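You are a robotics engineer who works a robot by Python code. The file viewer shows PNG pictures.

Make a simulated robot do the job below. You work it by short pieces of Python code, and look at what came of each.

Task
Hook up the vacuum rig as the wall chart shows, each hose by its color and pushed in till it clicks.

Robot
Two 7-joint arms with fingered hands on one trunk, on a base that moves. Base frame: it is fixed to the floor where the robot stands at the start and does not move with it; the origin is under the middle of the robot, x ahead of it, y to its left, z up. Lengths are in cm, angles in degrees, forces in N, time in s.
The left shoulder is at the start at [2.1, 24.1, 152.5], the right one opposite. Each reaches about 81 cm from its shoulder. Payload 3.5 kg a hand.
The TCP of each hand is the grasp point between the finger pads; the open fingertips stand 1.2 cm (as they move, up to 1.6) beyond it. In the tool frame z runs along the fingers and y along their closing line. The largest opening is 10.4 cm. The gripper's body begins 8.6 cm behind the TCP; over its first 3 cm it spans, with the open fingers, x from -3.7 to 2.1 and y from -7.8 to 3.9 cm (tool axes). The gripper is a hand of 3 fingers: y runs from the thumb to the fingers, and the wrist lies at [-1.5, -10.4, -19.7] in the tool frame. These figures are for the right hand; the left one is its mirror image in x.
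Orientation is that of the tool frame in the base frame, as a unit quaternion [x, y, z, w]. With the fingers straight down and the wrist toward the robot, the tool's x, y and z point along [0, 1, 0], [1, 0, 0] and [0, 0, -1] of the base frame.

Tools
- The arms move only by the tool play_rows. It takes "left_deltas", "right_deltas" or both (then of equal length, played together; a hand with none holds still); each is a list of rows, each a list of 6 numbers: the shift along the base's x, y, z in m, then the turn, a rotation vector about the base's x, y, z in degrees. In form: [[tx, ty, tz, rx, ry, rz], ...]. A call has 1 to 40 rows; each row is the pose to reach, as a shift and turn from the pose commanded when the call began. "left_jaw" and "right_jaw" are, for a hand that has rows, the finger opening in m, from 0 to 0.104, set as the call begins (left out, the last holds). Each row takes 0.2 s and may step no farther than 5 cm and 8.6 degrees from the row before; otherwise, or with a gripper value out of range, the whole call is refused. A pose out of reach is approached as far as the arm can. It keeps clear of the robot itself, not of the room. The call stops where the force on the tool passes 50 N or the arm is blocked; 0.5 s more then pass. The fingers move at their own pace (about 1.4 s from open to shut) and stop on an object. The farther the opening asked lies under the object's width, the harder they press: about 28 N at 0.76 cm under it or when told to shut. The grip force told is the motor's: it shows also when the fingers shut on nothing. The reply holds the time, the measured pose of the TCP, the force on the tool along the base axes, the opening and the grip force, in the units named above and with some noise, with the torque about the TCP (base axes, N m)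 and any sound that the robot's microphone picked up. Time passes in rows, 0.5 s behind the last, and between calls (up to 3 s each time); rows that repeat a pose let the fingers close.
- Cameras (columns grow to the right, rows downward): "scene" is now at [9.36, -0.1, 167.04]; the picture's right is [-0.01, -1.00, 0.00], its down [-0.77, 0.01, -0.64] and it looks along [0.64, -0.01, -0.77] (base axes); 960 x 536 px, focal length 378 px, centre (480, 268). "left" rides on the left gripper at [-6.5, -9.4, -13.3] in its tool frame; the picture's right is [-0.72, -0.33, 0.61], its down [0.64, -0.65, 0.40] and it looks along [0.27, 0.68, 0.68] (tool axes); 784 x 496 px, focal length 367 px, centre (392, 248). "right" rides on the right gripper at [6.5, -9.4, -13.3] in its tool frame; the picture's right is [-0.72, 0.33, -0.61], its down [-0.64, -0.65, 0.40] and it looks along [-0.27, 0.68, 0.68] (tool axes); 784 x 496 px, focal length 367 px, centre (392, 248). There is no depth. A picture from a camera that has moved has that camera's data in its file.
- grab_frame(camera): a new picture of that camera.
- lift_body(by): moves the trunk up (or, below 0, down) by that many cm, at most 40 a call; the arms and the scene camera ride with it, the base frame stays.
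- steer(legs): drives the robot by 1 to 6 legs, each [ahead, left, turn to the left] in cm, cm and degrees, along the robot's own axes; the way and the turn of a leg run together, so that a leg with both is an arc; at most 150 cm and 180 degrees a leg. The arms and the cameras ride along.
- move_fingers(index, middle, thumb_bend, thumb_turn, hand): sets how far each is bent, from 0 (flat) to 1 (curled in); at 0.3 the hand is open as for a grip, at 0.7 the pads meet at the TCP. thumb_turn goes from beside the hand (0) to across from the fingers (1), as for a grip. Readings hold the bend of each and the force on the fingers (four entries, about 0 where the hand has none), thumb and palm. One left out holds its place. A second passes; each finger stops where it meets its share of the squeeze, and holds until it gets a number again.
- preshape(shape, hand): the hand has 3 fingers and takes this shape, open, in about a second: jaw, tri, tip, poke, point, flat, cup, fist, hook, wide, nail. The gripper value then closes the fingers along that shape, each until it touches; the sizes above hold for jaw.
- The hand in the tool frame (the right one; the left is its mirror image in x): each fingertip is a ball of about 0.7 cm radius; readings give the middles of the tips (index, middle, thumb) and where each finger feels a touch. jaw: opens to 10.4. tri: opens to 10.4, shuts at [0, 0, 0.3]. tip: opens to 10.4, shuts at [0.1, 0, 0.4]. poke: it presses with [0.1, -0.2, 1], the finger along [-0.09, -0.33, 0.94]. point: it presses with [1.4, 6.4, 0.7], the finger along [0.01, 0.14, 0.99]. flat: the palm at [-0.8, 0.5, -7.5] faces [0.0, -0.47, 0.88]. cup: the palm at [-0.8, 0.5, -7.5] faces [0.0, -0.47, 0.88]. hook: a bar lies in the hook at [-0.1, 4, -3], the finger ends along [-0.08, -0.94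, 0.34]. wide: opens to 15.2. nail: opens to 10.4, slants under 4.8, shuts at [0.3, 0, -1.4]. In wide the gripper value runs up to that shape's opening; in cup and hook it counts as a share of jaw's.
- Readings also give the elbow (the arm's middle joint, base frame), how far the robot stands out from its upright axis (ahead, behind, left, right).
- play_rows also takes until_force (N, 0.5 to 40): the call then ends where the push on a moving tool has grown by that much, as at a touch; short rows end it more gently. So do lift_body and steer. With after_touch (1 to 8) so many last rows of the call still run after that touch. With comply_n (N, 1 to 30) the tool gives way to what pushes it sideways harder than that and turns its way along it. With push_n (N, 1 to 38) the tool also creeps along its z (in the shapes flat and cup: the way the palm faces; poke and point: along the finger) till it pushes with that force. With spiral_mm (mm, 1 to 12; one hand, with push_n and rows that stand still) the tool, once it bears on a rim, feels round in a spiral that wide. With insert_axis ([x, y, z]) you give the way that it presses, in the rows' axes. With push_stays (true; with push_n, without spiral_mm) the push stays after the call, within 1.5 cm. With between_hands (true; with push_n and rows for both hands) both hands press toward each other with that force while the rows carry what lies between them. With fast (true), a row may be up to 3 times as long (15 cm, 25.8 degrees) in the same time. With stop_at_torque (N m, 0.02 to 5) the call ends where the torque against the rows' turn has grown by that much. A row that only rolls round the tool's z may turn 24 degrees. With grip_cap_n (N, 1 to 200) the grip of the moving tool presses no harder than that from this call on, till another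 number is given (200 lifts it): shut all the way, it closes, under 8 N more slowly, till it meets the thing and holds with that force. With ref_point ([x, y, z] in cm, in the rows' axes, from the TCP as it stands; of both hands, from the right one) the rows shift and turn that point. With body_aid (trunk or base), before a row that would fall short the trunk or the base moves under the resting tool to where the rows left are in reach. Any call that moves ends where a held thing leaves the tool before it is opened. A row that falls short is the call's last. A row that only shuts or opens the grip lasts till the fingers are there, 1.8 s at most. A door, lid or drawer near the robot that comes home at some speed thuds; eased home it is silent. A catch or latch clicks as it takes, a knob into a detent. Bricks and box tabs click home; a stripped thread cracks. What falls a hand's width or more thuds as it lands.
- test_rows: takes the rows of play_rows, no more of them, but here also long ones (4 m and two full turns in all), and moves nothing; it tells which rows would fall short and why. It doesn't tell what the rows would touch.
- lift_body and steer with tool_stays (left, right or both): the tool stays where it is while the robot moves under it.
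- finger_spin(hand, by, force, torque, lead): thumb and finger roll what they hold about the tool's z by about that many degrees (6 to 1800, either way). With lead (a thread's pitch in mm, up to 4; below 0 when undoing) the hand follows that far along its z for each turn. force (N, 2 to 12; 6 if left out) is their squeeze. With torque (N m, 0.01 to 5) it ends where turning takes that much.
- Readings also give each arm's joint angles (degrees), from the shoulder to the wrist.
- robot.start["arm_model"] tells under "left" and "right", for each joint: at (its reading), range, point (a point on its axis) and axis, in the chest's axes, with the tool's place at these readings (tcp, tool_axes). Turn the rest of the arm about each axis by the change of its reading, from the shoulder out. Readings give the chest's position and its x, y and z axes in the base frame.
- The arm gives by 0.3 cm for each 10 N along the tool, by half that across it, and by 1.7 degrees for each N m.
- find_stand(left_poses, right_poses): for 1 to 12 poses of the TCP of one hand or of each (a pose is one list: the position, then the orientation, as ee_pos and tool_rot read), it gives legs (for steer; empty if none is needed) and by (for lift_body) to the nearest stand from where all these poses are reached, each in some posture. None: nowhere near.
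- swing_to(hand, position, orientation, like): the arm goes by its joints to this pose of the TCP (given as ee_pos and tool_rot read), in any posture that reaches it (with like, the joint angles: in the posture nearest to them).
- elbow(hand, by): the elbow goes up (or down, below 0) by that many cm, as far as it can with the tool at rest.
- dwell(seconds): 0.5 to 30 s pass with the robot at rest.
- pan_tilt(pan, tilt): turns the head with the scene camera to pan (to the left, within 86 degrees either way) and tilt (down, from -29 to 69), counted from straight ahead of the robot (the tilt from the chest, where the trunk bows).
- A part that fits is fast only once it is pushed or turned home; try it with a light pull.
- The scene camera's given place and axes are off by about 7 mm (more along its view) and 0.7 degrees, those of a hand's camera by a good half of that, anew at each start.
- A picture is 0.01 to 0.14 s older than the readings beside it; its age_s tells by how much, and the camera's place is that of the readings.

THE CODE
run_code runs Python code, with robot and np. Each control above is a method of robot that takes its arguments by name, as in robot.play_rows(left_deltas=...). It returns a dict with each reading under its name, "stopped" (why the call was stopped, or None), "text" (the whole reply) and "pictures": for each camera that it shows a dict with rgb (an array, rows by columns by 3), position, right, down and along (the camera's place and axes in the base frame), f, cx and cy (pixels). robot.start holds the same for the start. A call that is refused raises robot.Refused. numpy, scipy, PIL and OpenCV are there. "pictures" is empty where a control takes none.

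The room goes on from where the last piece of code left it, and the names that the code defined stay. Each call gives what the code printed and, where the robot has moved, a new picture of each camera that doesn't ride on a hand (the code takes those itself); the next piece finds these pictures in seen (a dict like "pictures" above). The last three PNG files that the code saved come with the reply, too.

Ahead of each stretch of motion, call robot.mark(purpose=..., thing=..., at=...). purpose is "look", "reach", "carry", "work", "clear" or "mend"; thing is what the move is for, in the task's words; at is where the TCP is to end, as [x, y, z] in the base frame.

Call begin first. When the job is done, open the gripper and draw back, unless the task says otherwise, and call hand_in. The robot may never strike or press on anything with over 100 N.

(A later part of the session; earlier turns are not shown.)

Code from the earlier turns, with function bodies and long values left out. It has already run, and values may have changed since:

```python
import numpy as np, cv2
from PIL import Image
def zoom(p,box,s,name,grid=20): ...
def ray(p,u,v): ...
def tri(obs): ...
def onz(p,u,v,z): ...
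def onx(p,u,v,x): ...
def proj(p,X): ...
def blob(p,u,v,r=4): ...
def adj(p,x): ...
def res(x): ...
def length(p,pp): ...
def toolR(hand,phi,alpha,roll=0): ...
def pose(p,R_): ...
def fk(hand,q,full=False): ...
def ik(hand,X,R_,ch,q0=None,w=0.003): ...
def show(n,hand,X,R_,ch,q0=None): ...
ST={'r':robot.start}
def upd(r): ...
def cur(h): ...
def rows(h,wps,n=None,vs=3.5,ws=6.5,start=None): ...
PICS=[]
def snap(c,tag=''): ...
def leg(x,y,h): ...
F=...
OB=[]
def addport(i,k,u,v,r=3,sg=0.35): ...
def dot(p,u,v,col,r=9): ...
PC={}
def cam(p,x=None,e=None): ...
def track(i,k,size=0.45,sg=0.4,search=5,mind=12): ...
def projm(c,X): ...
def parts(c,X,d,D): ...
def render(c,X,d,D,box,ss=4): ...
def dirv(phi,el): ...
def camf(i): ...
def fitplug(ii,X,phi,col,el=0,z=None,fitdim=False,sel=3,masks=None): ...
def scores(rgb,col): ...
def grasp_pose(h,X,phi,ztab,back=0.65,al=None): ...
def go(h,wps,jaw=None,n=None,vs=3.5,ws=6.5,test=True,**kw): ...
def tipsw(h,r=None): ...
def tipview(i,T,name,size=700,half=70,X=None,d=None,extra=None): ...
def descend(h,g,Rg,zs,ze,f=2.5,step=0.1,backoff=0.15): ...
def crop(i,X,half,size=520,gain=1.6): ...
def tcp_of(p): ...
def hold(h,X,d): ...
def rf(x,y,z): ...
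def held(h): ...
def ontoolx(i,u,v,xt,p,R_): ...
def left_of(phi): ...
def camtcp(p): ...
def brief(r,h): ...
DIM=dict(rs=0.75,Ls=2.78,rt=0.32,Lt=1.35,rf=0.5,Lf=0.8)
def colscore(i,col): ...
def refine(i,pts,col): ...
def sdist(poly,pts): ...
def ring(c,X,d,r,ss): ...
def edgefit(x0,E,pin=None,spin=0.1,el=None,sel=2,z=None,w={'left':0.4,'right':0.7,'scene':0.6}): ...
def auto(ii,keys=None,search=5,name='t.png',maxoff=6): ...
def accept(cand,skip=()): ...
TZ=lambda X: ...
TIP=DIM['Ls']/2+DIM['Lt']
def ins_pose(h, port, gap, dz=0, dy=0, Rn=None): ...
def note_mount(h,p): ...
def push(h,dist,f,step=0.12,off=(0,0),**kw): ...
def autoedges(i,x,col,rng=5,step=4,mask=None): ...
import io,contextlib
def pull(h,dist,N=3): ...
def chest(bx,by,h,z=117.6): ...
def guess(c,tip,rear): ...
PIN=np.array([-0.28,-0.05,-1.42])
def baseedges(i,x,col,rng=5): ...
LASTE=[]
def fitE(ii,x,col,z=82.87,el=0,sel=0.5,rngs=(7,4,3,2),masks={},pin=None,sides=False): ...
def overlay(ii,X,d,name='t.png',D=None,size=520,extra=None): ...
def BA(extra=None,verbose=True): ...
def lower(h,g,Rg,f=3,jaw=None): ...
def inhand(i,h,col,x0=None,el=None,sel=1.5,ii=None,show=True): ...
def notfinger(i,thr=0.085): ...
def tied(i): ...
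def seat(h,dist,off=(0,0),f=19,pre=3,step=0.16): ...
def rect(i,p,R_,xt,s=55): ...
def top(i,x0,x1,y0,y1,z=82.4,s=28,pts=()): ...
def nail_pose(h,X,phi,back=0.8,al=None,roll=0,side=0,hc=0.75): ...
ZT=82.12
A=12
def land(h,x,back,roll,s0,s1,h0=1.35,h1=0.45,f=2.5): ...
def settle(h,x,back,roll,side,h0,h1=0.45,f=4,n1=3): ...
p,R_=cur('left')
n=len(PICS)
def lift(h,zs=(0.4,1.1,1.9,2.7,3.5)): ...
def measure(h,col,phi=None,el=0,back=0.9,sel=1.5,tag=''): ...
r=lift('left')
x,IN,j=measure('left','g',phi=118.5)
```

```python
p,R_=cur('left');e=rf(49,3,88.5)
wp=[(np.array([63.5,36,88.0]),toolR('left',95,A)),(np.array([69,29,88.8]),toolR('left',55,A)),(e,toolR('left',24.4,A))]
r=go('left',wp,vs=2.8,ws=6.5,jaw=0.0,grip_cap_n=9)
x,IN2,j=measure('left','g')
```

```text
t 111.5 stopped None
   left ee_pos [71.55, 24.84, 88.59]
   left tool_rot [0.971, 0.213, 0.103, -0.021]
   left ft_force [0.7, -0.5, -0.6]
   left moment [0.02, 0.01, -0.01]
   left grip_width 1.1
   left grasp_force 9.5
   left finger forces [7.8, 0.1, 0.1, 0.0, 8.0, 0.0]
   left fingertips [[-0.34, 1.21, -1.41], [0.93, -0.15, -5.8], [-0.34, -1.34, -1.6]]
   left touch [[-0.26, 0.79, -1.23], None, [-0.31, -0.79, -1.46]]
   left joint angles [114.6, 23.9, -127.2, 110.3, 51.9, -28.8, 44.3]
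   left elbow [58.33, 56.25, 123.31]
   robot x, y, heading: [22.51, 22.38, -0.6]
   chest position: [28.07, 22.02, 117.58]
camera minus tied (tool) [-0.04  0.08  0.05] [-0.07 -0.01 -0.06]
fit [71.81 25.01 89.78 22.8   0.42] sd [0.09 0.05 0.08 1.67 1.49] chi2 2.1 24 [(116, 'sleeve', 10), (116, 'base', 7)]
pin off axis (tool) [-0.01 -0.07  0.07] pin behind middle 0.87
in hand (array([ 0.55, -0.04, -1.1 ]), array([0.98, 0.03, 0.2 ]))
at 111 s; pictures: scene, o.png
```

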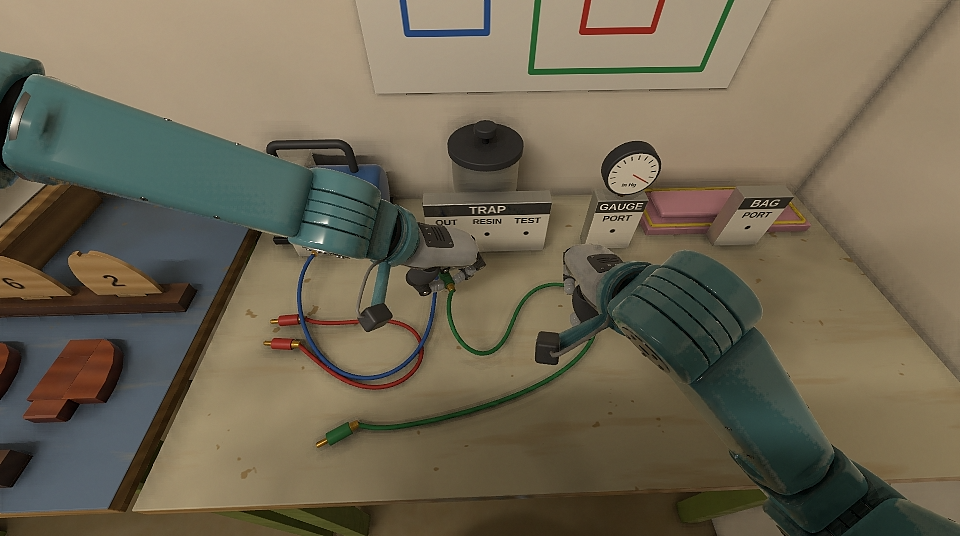

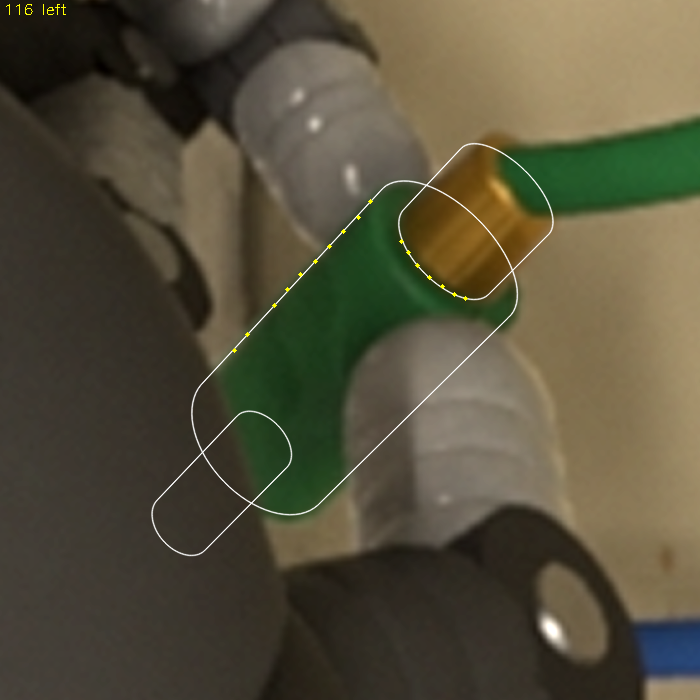

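```python
IN=IN2
ch=chest(23,0,-25);g,Rg=ins_pose('left','BAG',-1.4);show('bag','left',g,Rg,ch,ST['r']['left_joint angles'])
r=upd(robot.steer(legs=[leg(23,0,-25)]));brief(r,'left');print(r['right_ee_pos'],r['right_elbow'])
a=snap('left','k1');b=snap('right','k1');c=snap('scene','k1');n=len(PICS)
Image.fromarray(a['rgb']).save('l.png');Image.fromarray(b['rgb']).save('r.png')
cand=auto([n-3,n-2,n-1],keys=['BAG','GAUGE','TEST','RESIN','s2'],name='x.png')
```

```text
bag          [  92.   13. -104.   60.   92.  -35.  -19.] err 0.01 elbow [ 69.  10. 113.] wrist [ 79. -15. 105.]
t 113.5 stopped None
   left ee_pos [68.88, -17.78, 88.72]
   left tool_rot [0.994, 0.004, 0.106, 0.0]
   left ft_force [0.1, 0.2, 0.2]
   left moment [0.02, -0.02, -0.01]
   left grip_width 1.1
   left grasp_force 9.0
   left finger forces [7.9, 0.1, 0.1, 0.0, 8.1, 0.0]
   left fingertips [[-0.34, 1.21, -1.41], [0.93, -0.15, -5.8], [-0.34, -1.34, -1.6]]
   left touch [[-0.35, 0.8, -1.31], None, [-0.31, -0.76, -1.52]]
   left joint angles [114.7, 23.9, -127.3, 110.2, 52.1, -28.7, 44.2]
   left elbow [69.34, 15.96, 123.39]
   robot x, y, heading: [23.14, -0.17, -25.5]
   chest position: [28.02, -2.41, 117.65]
[56.85, -29.93, 91.13] [27.08, -38.19, 90.86]
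118 right BAG [288.9  52.1] (30.8, array([-5.7,  0.6]), 8)
118 right s2 [265.8 142.6] (7.0, array([0.6, 0.6]), 5)
119 scene BAG [453.7 215.7] (39.3, array([0.2, 0.2]), 5)
119 scene GAUGE [318.8 260.3] (47.7, array([ 0.3, -0. ]), 5)
119 scene TEST [217.2 294. ] (50.2, array([ 0.4, -0. ]), 5)
119 scene RESIN [166.5 310.8] (51.8, array([ 0.5, -0. ]), 6)
119 scene s2 [477.1 266.1] (19.0, array([1.3, 3.6]), 4)
at 114 s; pictures: scene, l.png, r.png, x.png
```

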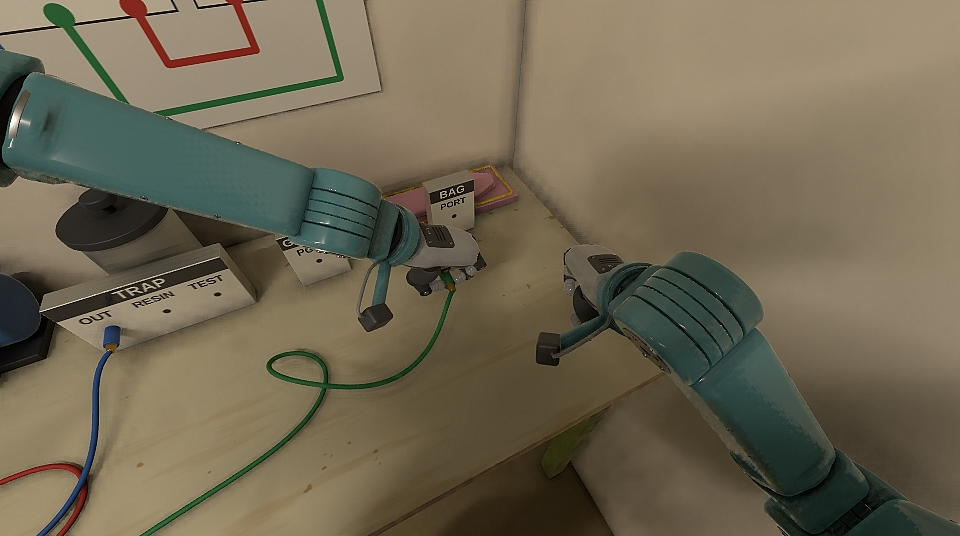

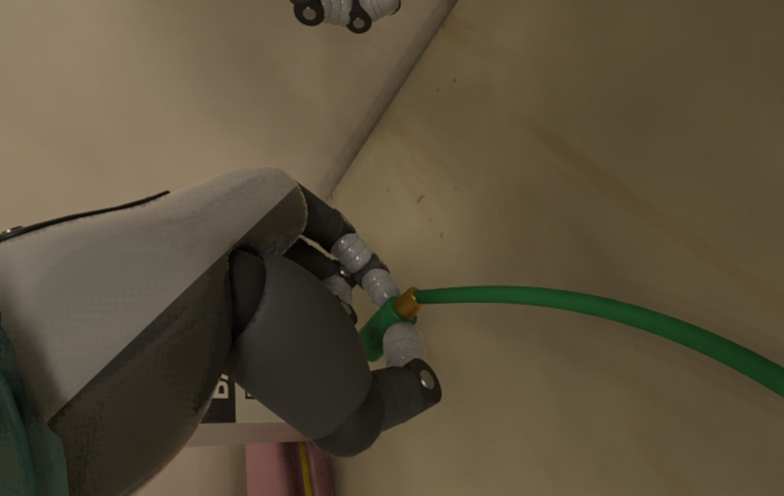

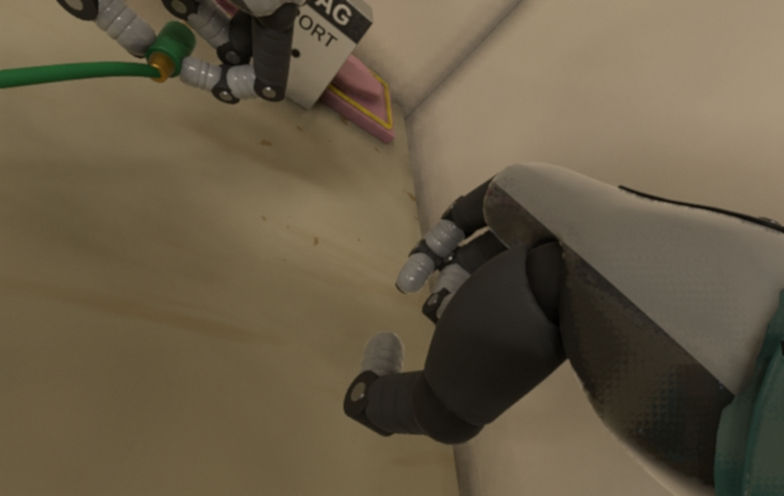

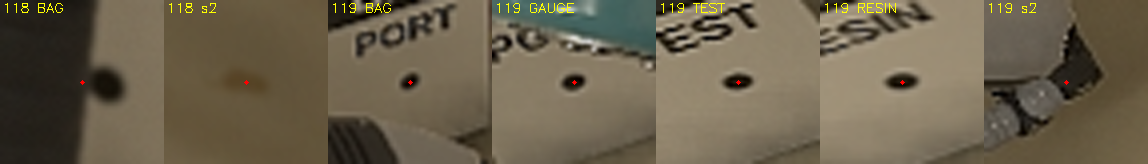

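```python
accept(cand,skip=[(118,'BAG'),(119,'s2'),(119,'GAUGE')]);OB.append((118,'BAG',295.2,52.7,0.6))
BA(extra=TZ,verbose=False);print(F['BAG'],PC[118])
_src=None
def fitE(ii,x,col,z=82.87,el=0,sel=0.5,rngs=(7,4,3,2),masks={},pin=None,sides=False):
    x=np.array(x,float);h=DIM['Ls']/2
    for k,rng in enumerate(rngs):
        E=[]
        for i in ii:
            c=camf(i);rg=rng if PICS[i]['cam']!='scene' else min(rng,3);X,d=x[:3],dirv(*x[3:5])
            pts=autoedges(i,x,col,rg,mask=masks.get(i),step=3)
            if len(pts) and sides and PICS[i]['tag']=='tied':
                a0,a1=proj(c,X-d*h),proj(c,X+d*h);tt=(pts-a0)@(a1-a0)/((a1-a0)@(a1-a0));pts=pts[tt>0.05]
            if len(pts)>=4:
                if k>0:
                    sd=sdist(ring(c,X,d,DIM['rs'],[-h,h]),pts);pts=pts[np.abs(sd)<(3.0,1.8,1.3)[min(k-1,2)]]
                if len(pts): E.append((i,'sleeve',pts))
            pts=baseedges(i,x,col,rg)
            if len(pts)>=3:
                if k>0: pts=pts[np.abs(sdist(ring(c,X,d,DIM['rf'],[-h,-h-0.5]),pts))<(3.0,1.8,1.3)[min(k-1,2)]]
                if len(pts): E.append((i,'base',pts))
        with contextlib.redirect_stdout(io.StringIO()) as f_: x=edgefit(x,E,el=el,sel=sel,z=z,pin=pin)
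    LASTE[:]=E
    print(f_.getvalue().strip(),[(e[0],e[1],len(e[2])) for e in E]);return x
j=tied(117);x,I1=inhand(j,'left','g',show=False);print(I1)
x2=fitE([j,118],x,'g',z=None,el=0,sel=3,masks={j:notfinger(j)},sides=True);print(hold('left',x2[:3],dirv(*x2[3:5])))
overlay([j,118,119],x2[:3],dirv(*x2[3:5]),'o.png',size=600)
IN=I1;g,Rg=ins_pose('left','BAG',8.0);g2,_=ins_pose('left','BAG',-1.5)
print(g,robot.test_rows(left_deltas=rows('left',[(g,Rg),(g2,Rg)]))['text'])
```

```text
[ 83.73 -25.13  86.65] [-0.01 -0.02 -0.02  0.04 -0.02 -0.  ]
camera minus tied (tool) [-0.11  0.13  0.02] [-0.1   0.07 -0.14]
fit [ 69.16 -17.67  89.96  -0.74   0.84] sd [0.07 0.06 0.06 0.83 0.91] chi2 5.2 30 [(120, 'sleeve', 16), (120, 'base', 7)]
pin off axis (tool) [-0.01 -0.14  0.09] pin behind middle 0.90
(array([ 0.53, -0.1 , -1.15]), array([0.98, 0.02, 0.2 ]))
fit [ 69.28 -17.77  89.86  -0.02   2.05] sd [0.03 0.02 0.02 0.66 0.81] chi2 6.2 44 [(120, 'sleeve', 16), (120, 'base', 7), (118, 'sleeve', 17)]
(array([ 0.63, -0.01, -1.03]), array([0.98, 0.01, 0.18]))
[ 72.7  -25.29  85.42] every row is in reach
left fingertips at the last pose, as now bent (base frame): [[81.7, -26.5, 86.7], [82.0, -25.1, 91.4], [81.6, -24.0, 86.9]]
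at 114 s; pictures: scene, o.png
```

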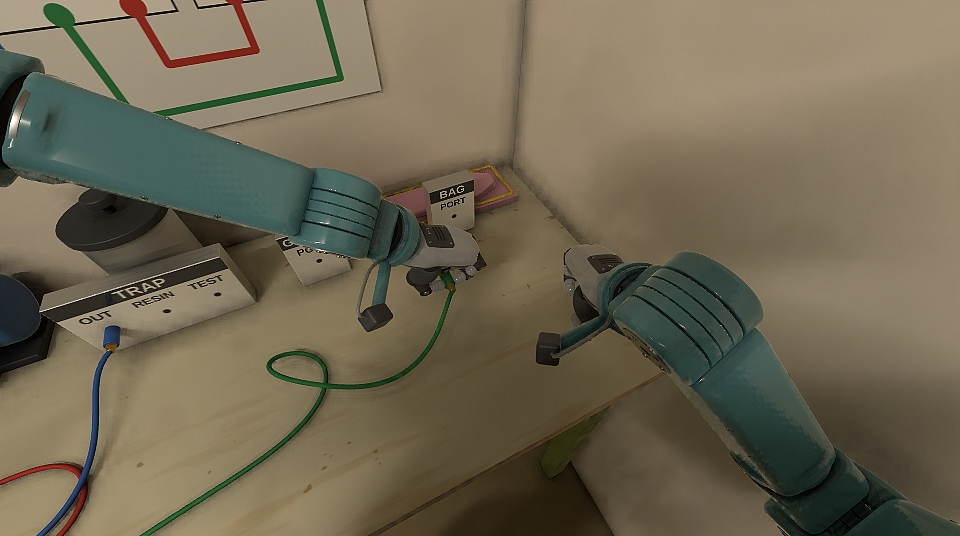

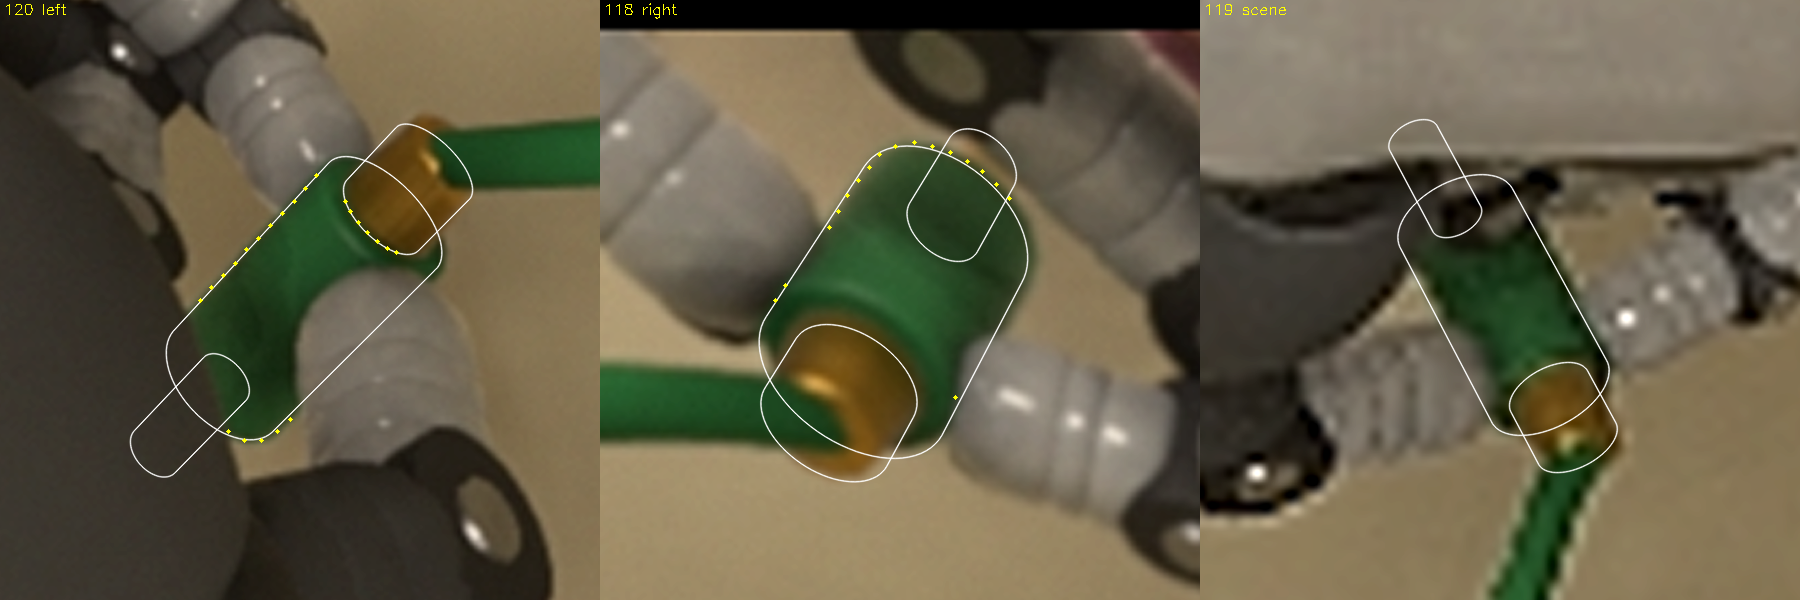

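```python
IN=(np.array([0.57,-0.06,-1.1]),np.array([0.981,0.015,0.192]))
g,Rg=ins_pose('left','BAG',7.5)
r=go('left',[(g,Rg)],vs=2.5)
a=snap('left','k2');b=snap('right','k2');c=snap('scene','k2');n=len(PICS)
Image.fromarray(a['rgb']).save('l.png');Image.fromarray(b['rgb']).save('r.png')
cand=auto([n-3,n-2,n-1],keys=['BAG','s2'],name='x.png',search=7,maxoff=9)
```

```text
t 115.9 stopped None
   left ee_pos [73.21, -25.18, 85.68]
   left tool_rot [0.995, 0.007, 0.097, 0.0]
   left ft_force [0.2, -0.4, 0.6]
   left moment [-0.02, -0.02, 0.0]
   left grip_width 1.1
   left grasp_force 9.3
   left finger forces [8.0, 0.0, 0.0, 0.1, 7.9, 0.0]
   left fingertips [[-0.34, 1.21, -1.41], [0.93, -0.15, -5.8], [-0.34, -1.34, -1.6]]
   left touch [[-0.32, 0.83, -1.3], None, [-0.35, -0.83, -1.5]]
   left joint angles [105.4, 11.9, -124.0, 84.1, 74.1, -23.7, 20.8]
   left elbow [68.7, 9.39, 119.19]
   robot x, y, heading: [23.13, -0.22, -25.5]
   chest position: [28.0, -2.51, 117.77]
121 left BAG [283.  442.7] (33.2, array([-0.7,  1.5]), 11)
at 116 s; pictures: scene, l.png, r.png, x.png
```

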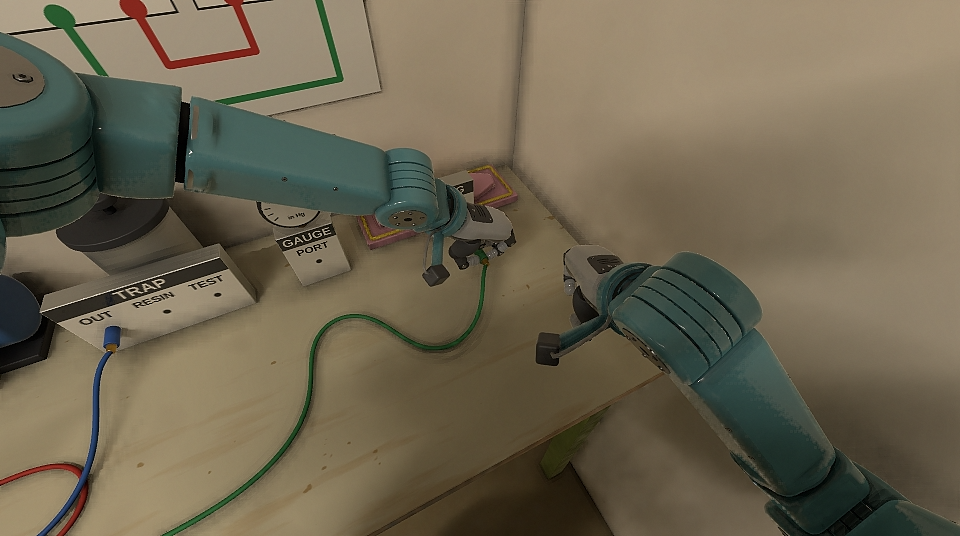

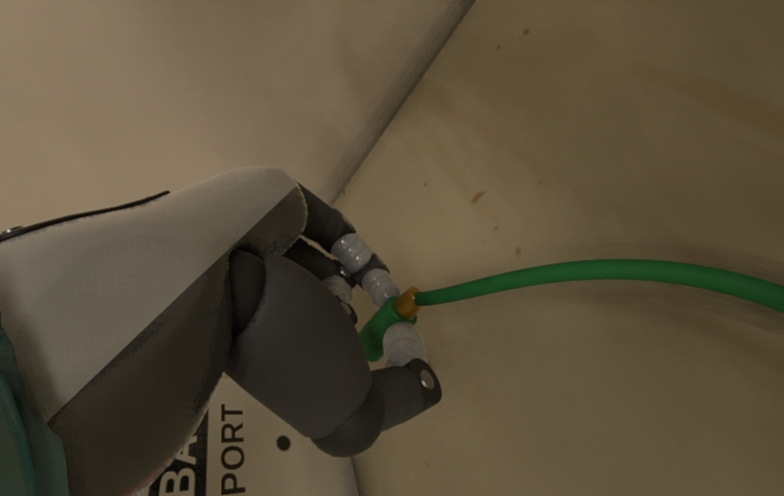

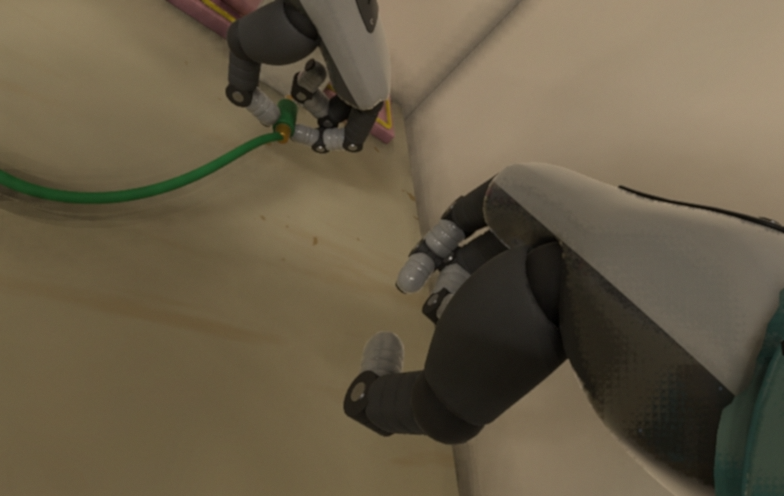

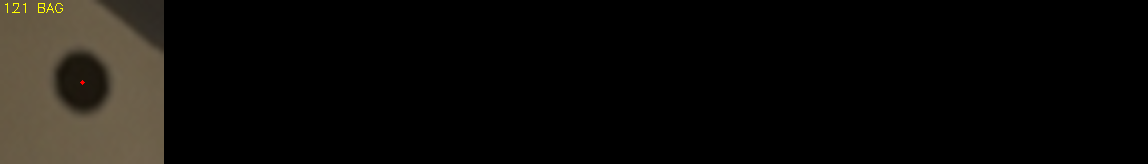

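```python
accept(cand);BA(extra=TZ,verbose=False)
def aim(h,port,col,i,uv,gap=0.6):
    global IN
    j=tied(i);x,I=inhand(j,h,col,show=False);I=((I[0]+IN[0])/2,(I[1]+IN[1])/np.linalg.norm(I[1]+IN[1]));print('in hand',I);IN=I
    seen=onx(camf(j),*uv,F[port][0]);print('port seen',seen,'map',F[port])
    off=0.7*(seen-F[port]);g,Rg=ins_pose(h,port,gap,dy=off[1],dz=off[2]);return g,Rg
g,Rg=aim('left','BAG','g',121,cand[0][2:4]);print(g)
r=go('left',[(g,Rg)],vs=1.8)
a=snap('left','k3');b=snap('right','k3');c=snap('scene','k3');n=len(PICS);j=tied(n-3)
x,I1=inhand(j,'left','g',show=False);print('tip',x[:3]+dirv(*x[3:5])*TIP,'port',F['BAG'])
overlay([j,n-2,n-1],x[:3],dirv(*x[3:5]),'o.png',size=600,extra=[F['BAG']])
```

```text
camera minus tied (tool) [-0.03  0.13 -0.02] [-0.12 -0.11  0.04]
fit [ 73.51 -25.07  86.91   0.37  -0.01] sd [0.06 0.06 0.07 0.9  1.  ] chi2 3.7 29 [(124, 'sleeve', 15), (124, 'base', 7)]
pin off axis (tool) [-0.01 -0.11  0.08] pin behind middle 0.90
in hand (array([ 0.55, -0.08, -1.13]), array([0.98, 0.01, 0.19]))
port seen [ 83.74 -24.93  86.62] map [ 83.74 -25.11  86.65]
[ 80.08 -25.09  85.42]
t 117.6 stopped None
   left ee_pos [80.0, -25.26, 85.14]
   left tool_rot [0.995, 0.012, 0.096, -0.001]
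   left ft_force [0.3, 0.1, 1.0]
   left moment [0.0, 0.02, 0.02]
   left grip_width 1.1
   left grasp_force 8.7
   left finger forces [7.9, 0.0, 0.0, 0.0, 8.0, 0.0]
   left fingertips [[-0.34, 1.21, -1.41], [0.93, -0.15, -5.8], [-0.34, -1.34, -1.6]]
   left touch [[-0.3, 0.85, -1.26], None, [-0.28, -0.8, -1.46]]
   left joint angles [97.3, 13.2, -114.2, 66.6, 95.6, -28.6, -13.1]
   left elbow [68.97, 9.73, 115.24]
   robot x, y, heading: [23.13, -0.22, -25.5]
   chest position: [27.94, -2.43, 117.68]
camera minus tied (tool) [ 0.01 -0.1  -0.08] [-0.07  0.05 -0.1 ]
fit [ 80.32 -25.18  86.33   1.05  -0.58] sd [0.07 0.06 0.07 0.83 0.91] chi2 3.4 29 [(128, 'sleeve', 15), (128, 'base', 7)]
pin off axis (tool) [-0.02 -0.1   0.08] pin behind middle 0.87
tip [ 83.06 -25.13  86.3 ] port [ 83.74 -25.11  86.65]
at 119 s; pictures: scene, o.png
```

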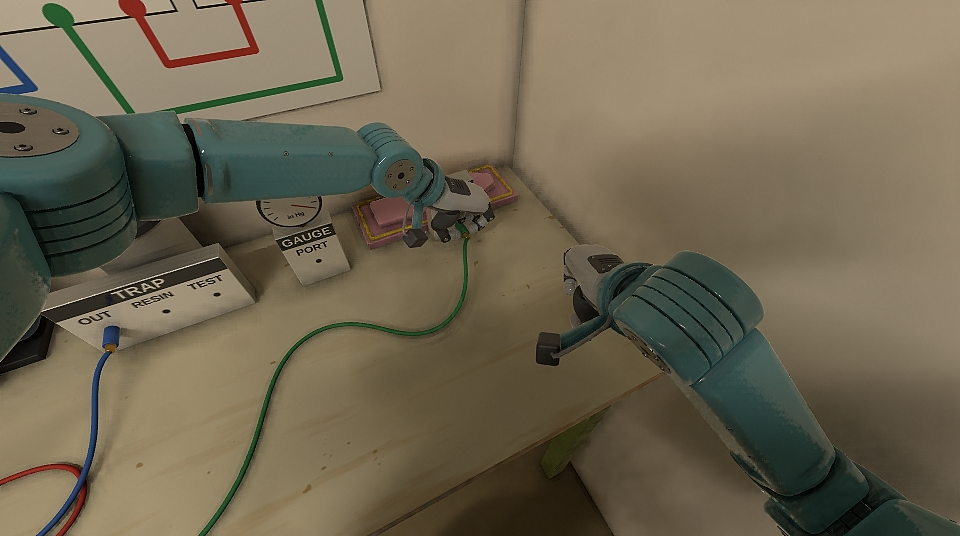

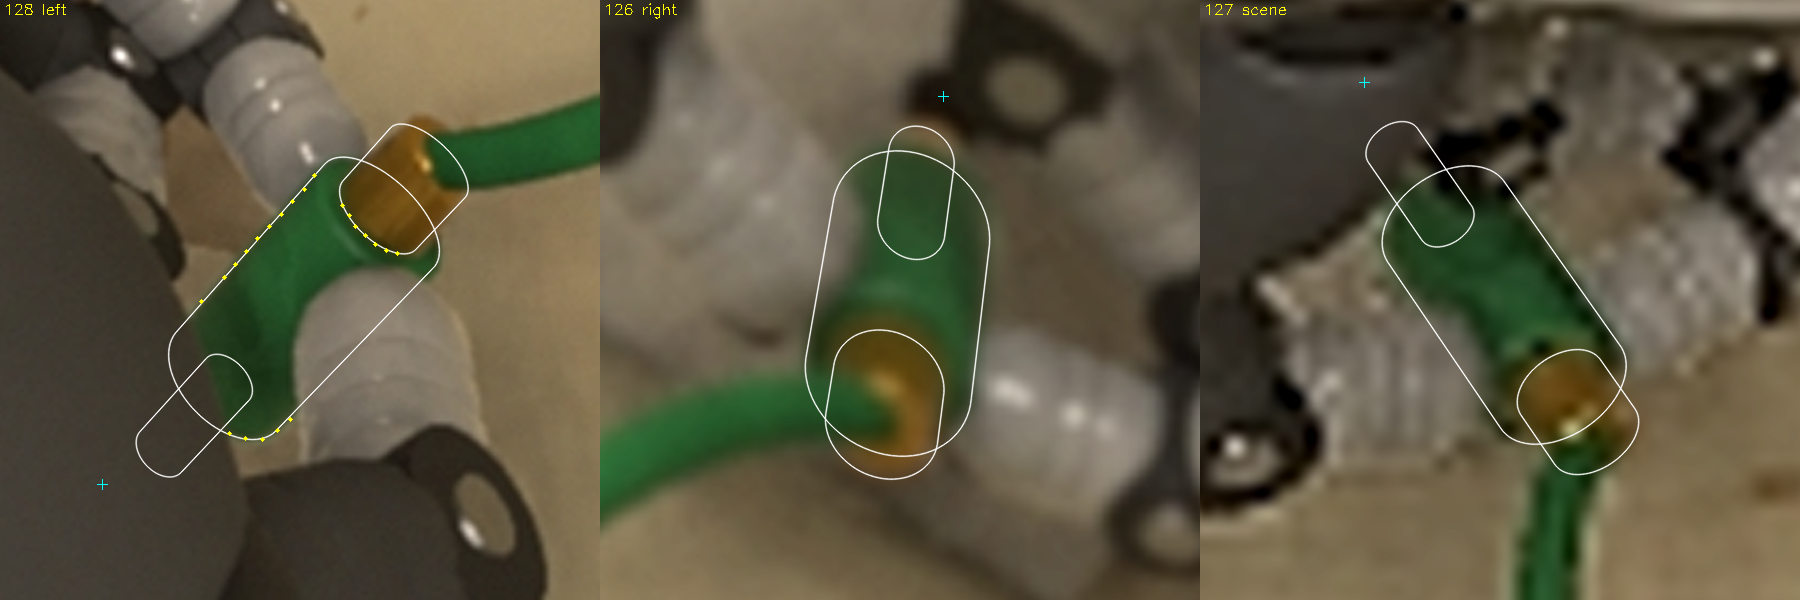

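```python
cand=auto([126,127],keys=['s2','GAUGE','TEST','RESIN'],name='x.png')
accept(cand,skip=[(127,'s2')]);BA(extra=TZ,verbose=False)
x3=fitE([126,127],x,'g',z=None,el=-0.3,sel=0.7,masks={126:notfinger(126)*0+1});print('tip',x3[:3]+dirv(*x3[3:5])*TIP)
x4=fitE([125,126,127],x,'g',z=None,el=-0.3,sel=0.7,masks={125:notfinger(125)});print('tip',x4[:3]+dirv(*x4[3:5])*TIP,'port',F['BAG'])
overlay([125,126,127],x4[:3],dirv(*x4[3:5]),'o.png',size=600,extra=[F['BAG']])
Image.fromarray(crop(126,F['BAG'],16,800,2.4)).save('t.png');print(proj(camf(126),F['BAG']),[proj(camf(126),F['BAG']+v) for v in([0,.4,0],[0,0,.4],[-.68,0,0],[-1,0,0])])
```

```text
126 right s2 [265.  142.3] (8.5, array([0.2, 0.6]), 5)
127 scene s2 [475.3 262.8] (9.9, array([-0.1,  0.4]), 4)
127 scene GAUGE [318.3 260.4] (45.5, array([0.2, 0. ]), 5)
127 scene TEST [216.6 294.1] (52.4, array([0.3, 0. ]), 5)
127 scene RESIN [165.8 310.9] (53.7, array([0.4, 0.1]), 6)
fit [ 80.28 -25.08  86.49  -0.89  -0.75] sd [0.16 0.05 0.1  1.82 0.64] chi2 3.9 30 [(126, 'sleeve', 7), (126, 'base', 6), (127, 'sleeve', 6), (127, 'base', 7)]
tip [ 83.02 -25.12  86.45]
fit [ 80.22 -25.04  86.49   0.11  -0.96] sd [0.04 0.03 0.04 0.65 0.54] chi2 8.1 56 [(125, 'sleeve', 19), (125, 'base', 7), (126, 'sleeve', 7), (126, 'base', 6), (127, 'sleeve', 7), (127, 'base', 6)]
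tip [ 82.96 -25.03  86.44] port [ 83.74 -25.11  86.65]
[294.32  51.72] [array([290.29,  48.87]), array([296.52,  48.17]), array([293.62,  55.46]), array([293.29,  57.25])]
at 119 s; pictures: x.png, o.png, t.png
```

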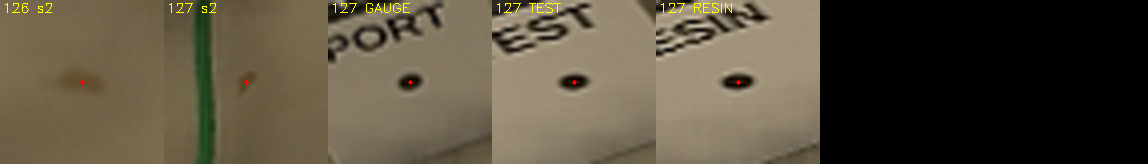

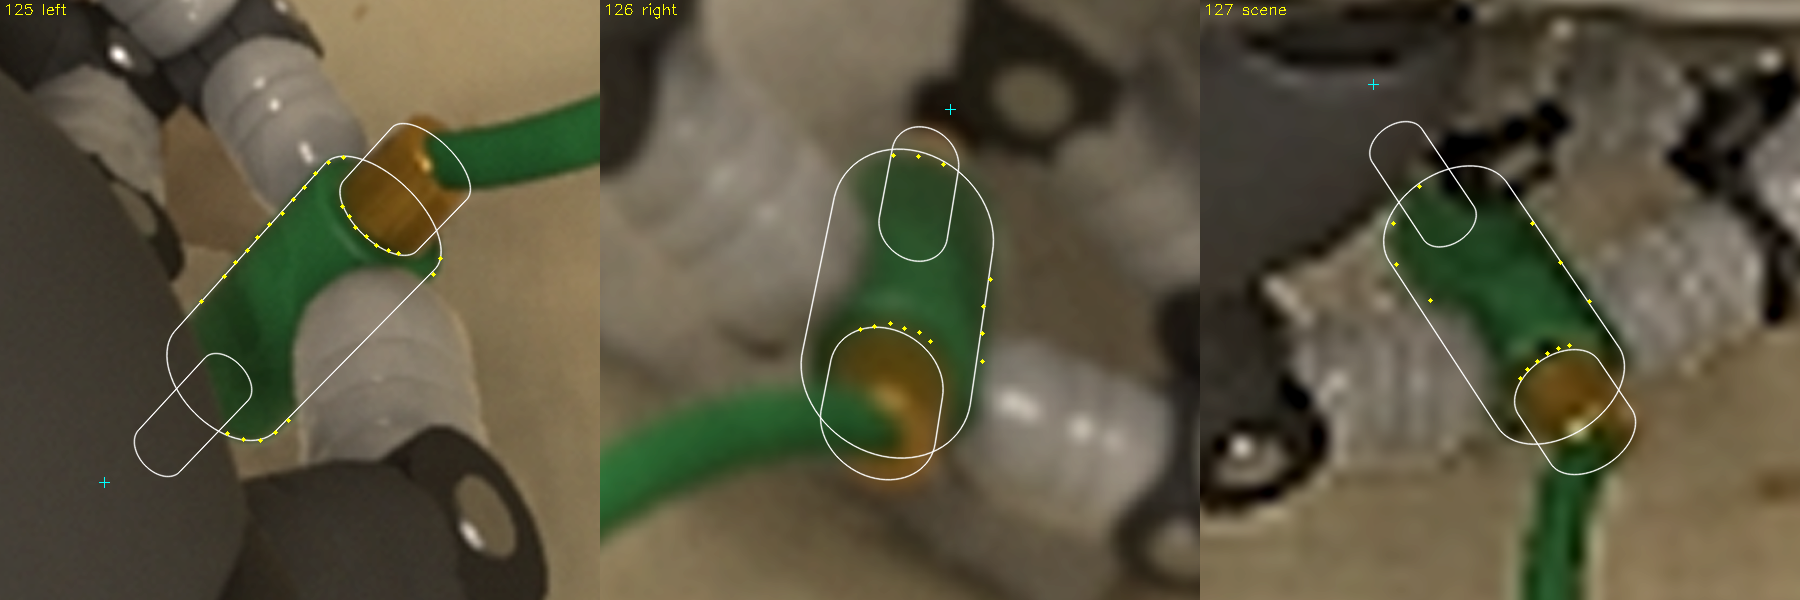

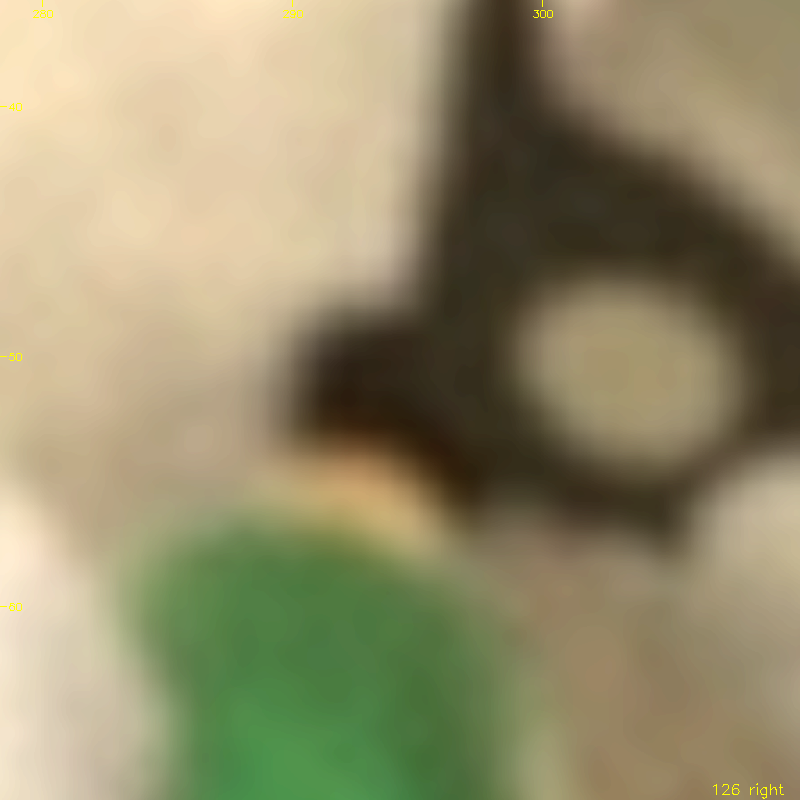

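```python
robot.mark(purpose='work',thing='green hose, first plug, into the bag port',at=[82.1,-25.2,85.4])
r=push('left',1.8,3.0,step=0.15,off=(-0.02,0.18))
a=snap('left','k4');b=snap('right','k4');c=snap('scene','k4');n=len(PICS);j=tied(n-3)
x,I1=inhand(j,'left','g',sel=3,show=False);print(I1,'tip',x[:3]+dirv(*x[3:5])*TIP,'port',F['BAG'])
PC[n-2]=PC[126];PC[n-1]=PC[127]
x4=fitE([n-3,n-2,n-1],x,'g',z=None,el=x[4],sel=2,masks={n-3:notfinger(n-3)});print('tip',x4[:3]+dirv(*x4[3:5])*TIP)
overlay([n-3,n-2,n-1],x4[:3],dirv(*x4[3:5]),'o.png',size=600,extra=[F['BAG']])
```

```text
t 121.4 stopped stopped in row 11 (left hand): the force on the tool changed by as much as was asked; the commanded pose now lies on the row's line, as far along as the tool got
   left ee_pos [81.21, -25.25, 85.34]
   left tool_rot [0.995, 0.012, 0.097, 0.0]
   left ft_force [0.1, -0.8, 0.4]
   left moment [0.02, 0.02, 0.0]
   left grip_width 1.09
   left grasp_force 9.1
   left finger forces [8.4, 0.1, 0.0, 0.0, 7.9, 0.1]
   left fingertips [[-0.34, 1.21, -1.41], [0.93, -0.15, -5.8], [-0.34, -1.34, -1.6]]
   left touch [[-0.19, 0.73, -1.13], None, [-0.32, -0.77, -1.48]]
   left joint angles [95.9, 12.8, -111.6, 62.8, 98.2, -30.4, -18.5]
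   left elbow [68.57, 9.03, 114.62]
   robot x, y, heading: [23.14, -0.22, -25.5]
   chest position: [27.93, -2.44, 117.68]
   stopped in row 11 (left hand): the force on the tool changed by as much as was asked; the commanded pose now lies on the row's line, as far along as the tool got
camera minus tied (tool) [0.04 0.04 0.01] [-0.    0.06 -0.06]
fit [ 81.52 -25.18  86.5    0.83  -1.08] sd [0.07 0.06 0.07 0.84 1.14] chi2 2.0 27 [(132, 'sleeve', 13), (132, 'base', 7)]
pin off axis (tool) [-0.01 -0.05  0.05] pin behind middle 0.82
(array([ 0.53, -0.06, -1.08]), array([0.98, 0.01, 0.21])) tip [ 84.26 -25.14  86.45] port [ 83.74 -25.11  86.65]
fit [ 81.37 -25.07  86.67  -0.34  -2.41] sd [0.04 0.04 0.04 0.7  0.91] chi2 6.2 47 [(129, 'sleeve', 17), (129, 'base', 7), (130, 'base', 6), (131, 'sleeve', 7), (131, 'base', 6)]
tip [ 84.1  -25.09  86.55]
at 121 s; pictures: scene, o.png
```

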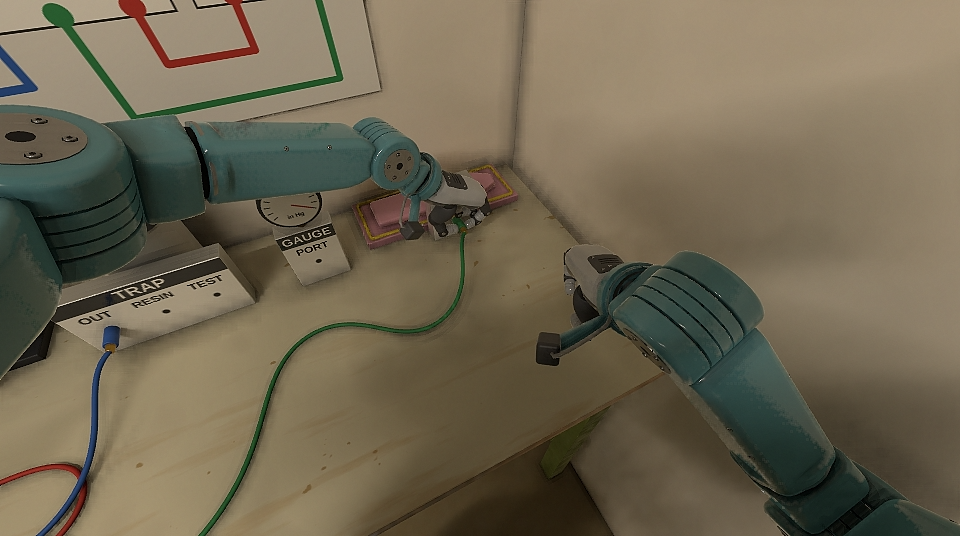

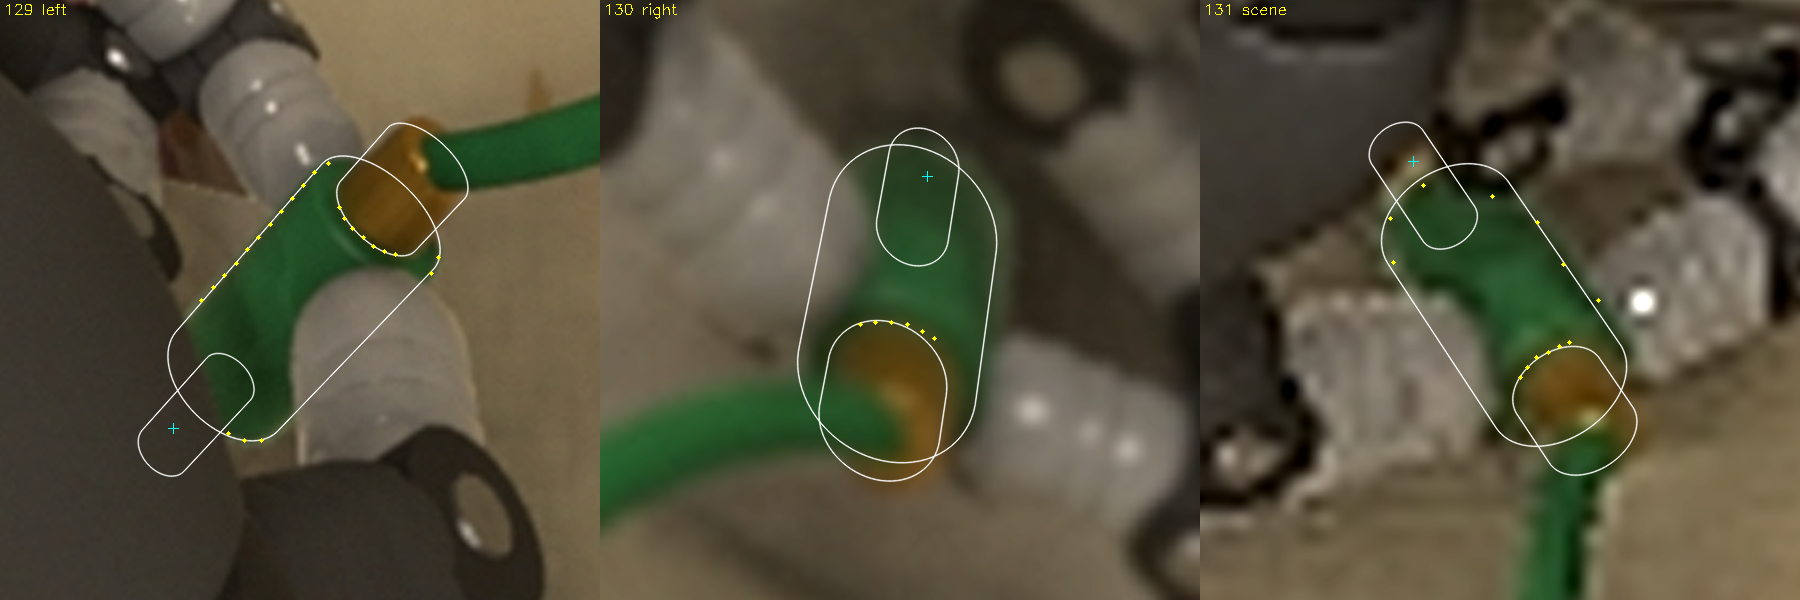

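```python
r=seat('left',1.6,off=(0,0))
print(r['text'])
```

```text
t 124.3 stopped None
   left ee_pos [82.0, -25.46, 85.12]
   left tool_rot [0.996, 0.008, 0.094, -0.001]
   left ft_force [-16.0, -0.4, -0.1]
   left moment [0.0, -0.18, -0.08]
   left grip_width 0.97
   left grasp_force 23.6
   left finger forces [22.5, 0.0, 0.0, 0.1, 23.0, 0.0]
   left fingertips [[-0.34, 1.21, -1.41], [0.93, -0.15, -5.8], [-0.63, -1.3, -1.62]]
   left touch [[-0.26, 0.69, -1.22], None, [-0.52, -0.67, -1.4]]
   left joint angles [93.8, 11.9, -108.7, 58.3, 101.0, -32.5, -24.7]
   left elbow [68.47, 8.72, 113.85]
   robot x, y, heading: [23.12, -0.22, -25.5]
   chest position: [27.82, -2.47, 117.53]
time: 124.3
left_ee_pos: [82.0, -25.46, 85.12]
left_tool_rot: [0.996, 0.008, 0.094, -0.001]
left_ft_force: [-16.0, -0.4, -0.1]
left_moment: [0.0, -0.18, -0.08]
left_grip_width: 0.97
left_grasp_force: 23.6
left_shape: nail
left_bend: [0.74, 1.0, 0.5, 1.0]
left_finger forces: [22.5, 0.0, 0.0, 0.1, 23.0, 0.0]
left_fingertips: [[-0.34, 1.21, -1.41], [0.93, -0.15, -5.8], [-0.63, -1.3, -1.62]]
left_touch: [[-0.26, 0.69, -1.22], -, [-0.52, -0.67, -1.4]]
left_joint angles: [93.8, 11.9, -108.7, 58.3, 101.0, -32.5, -24.7]
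left_elbow: [68.47, 8.72, 113.85]
right_ee_pos: [56.64, -29.88, 91.17]
right_tool_rot: [0.837, 0.544, 0.035, 0.051]
right_ft_force: [0.6, 0.4, -1.0]
right_moment: [0.02, 0.0, -0.05]
right_grip_width: 2.67
right_grasp_force: 0.1
right_shape: nail
right_bend: [0.71, 0.93, 0.5, 1.0]
right_finger forces: [0.1, 0.0, 0.1, 0.0, 0.0, 0.1]
right_fingertips: [[0.23, 2.1, -1.37], [-0.92, -0.36, -4.71], [0.16, -2.13, -1.51]]
right_joint angles: [29.7, 20.4, -37.6, 138.4, 1.6, -107.3, 41.8]
right_elbow: [27.32, -38.39, 91.47]
left joints allow a turn about the tool's z of: [20.0, 0.0]
trunk travel left (down, up): [-27.0, 48.5]
robot x, y, heading: [23.12, -0.22, -25.5]
stands out: [67.0, 24.0, 35.0, 40.0]
chest position: [27.82, -2.47, 117.53]
chest axes: [[0.8958, -0.4177, -0.1517], [0.4227, 0.9063, 0.0007], [0.1372, -0.0647, 0.9884]]
head pan, tilt: [-0.7, 50.5]
at 124 s; pictures: scene
```

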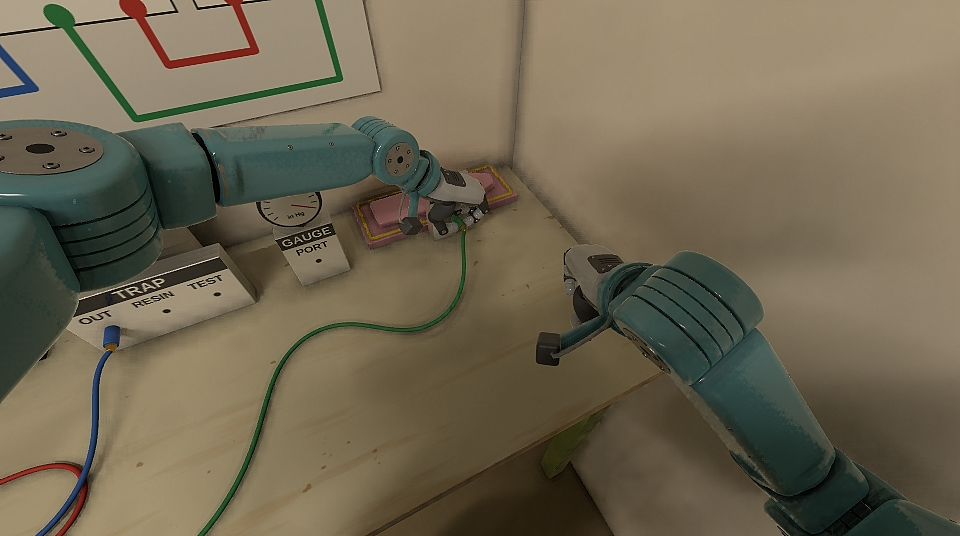

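```python
a=snap('left','seat_bag');b=snap('right','seat_bag_r')
from PIL import Image
print(len(PICS))
print(PICS[-1].keys() if isinstance(PICS[-1],dict) else type(PICS[-1]))
```

```text
135
dict_keys(['position', 'right', 'down', 'along', 'f', 'cx', 'cy', 'age_s', 'rgb', 'cam', 'tag'])
at 124 s; pictures: none, as the robot has not moved
```

```python
print([(i,p['cam'],p['tag']) for i,p in enumerate(PICS) if i>85])
P=np.array(F['BAG'])
w1=crop(133,P-[1,0,0],80,size=600);w2=crop(134,P-[1,0,0],35,size=600)
Image.fromarray(np.hstack([w1,w2])).save('o.png')
print(IN, held('left'))
X,d=held('left');print('tip',X+d/np.linalg.norm(d)*TIP, TIP, DIM)
```

```text
[(86, 'right', 'h5'), (87, 'scene', 'h5'), (88, 'right', 'tied'), (89, 'right', 'h6'), (90, 'scene', 'h6'), (91, 'left', 'h6'), (92, 'right', 'tied'), (93, 'right', 'h7'), (94, 'scene', 'h7'), (95, 'right', 'tied'), (96, 'right', 'h8'), (97, 'scene', 'h8'), (98, 'right', 'tied'), (99, 'left', 'i0'), (100, 'right', 'i0'), (101, 'scene', 'i0'), (102, 'left', 'j1'), (103, 'scene', 'j1'), (104, 'left', 'tied'), (105, 'left', 'j2'), (106, 'left', 'tied'), (107, 'left', 'j3'), (108, 'left', 'tied'), (109, 'left', 'j4'), (110, 'left', 'tied'), (111, 'left', 'j5'), (112, 'left', 'tied'), (113, 'left', ''), (114, 'left', 'tied'), (115, 'left', ''), (116, 'left', 'tied'), (117, 'left', 'k1'), (118, 'right', 'k1'), (119, 'scene', 'k1'), (120, 'left', 'tied'), (121, 'left', 'k2'), (122, 'right', 'k2'), (123, 'scene', 'k2'), (124, 'left', 'tied'), (125, 'left', 'k3'), (126, 'right', 'k3'), (127, 'scene', 'k3'), (128, 'left', 'tied'), (129, 'left', 'k4'), (130, 'right', 'k4'), (131, 'scene', 'k4'), (132, 'left', 'tied'), (133, 'left', 'seat_bag'), (134, 'right', 'seat_bag_r')]
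(array([ 0.55, -0.08, -1.13]), array([0.98, 0.01, 0.19])) (array([ 82.33, -25.37,  86.33]), array([ 1.  ,  0.  , -0.01]))
tip [ 85.07 -25.36  86.31] 2.74 {'rs': 0.75, 'Ls': 2.78, 'rt': 0.32, 'Lt': 1.35, 'rf': 0.5, 'Lf': 0.8}
at 124 s; pictures: o.png
```

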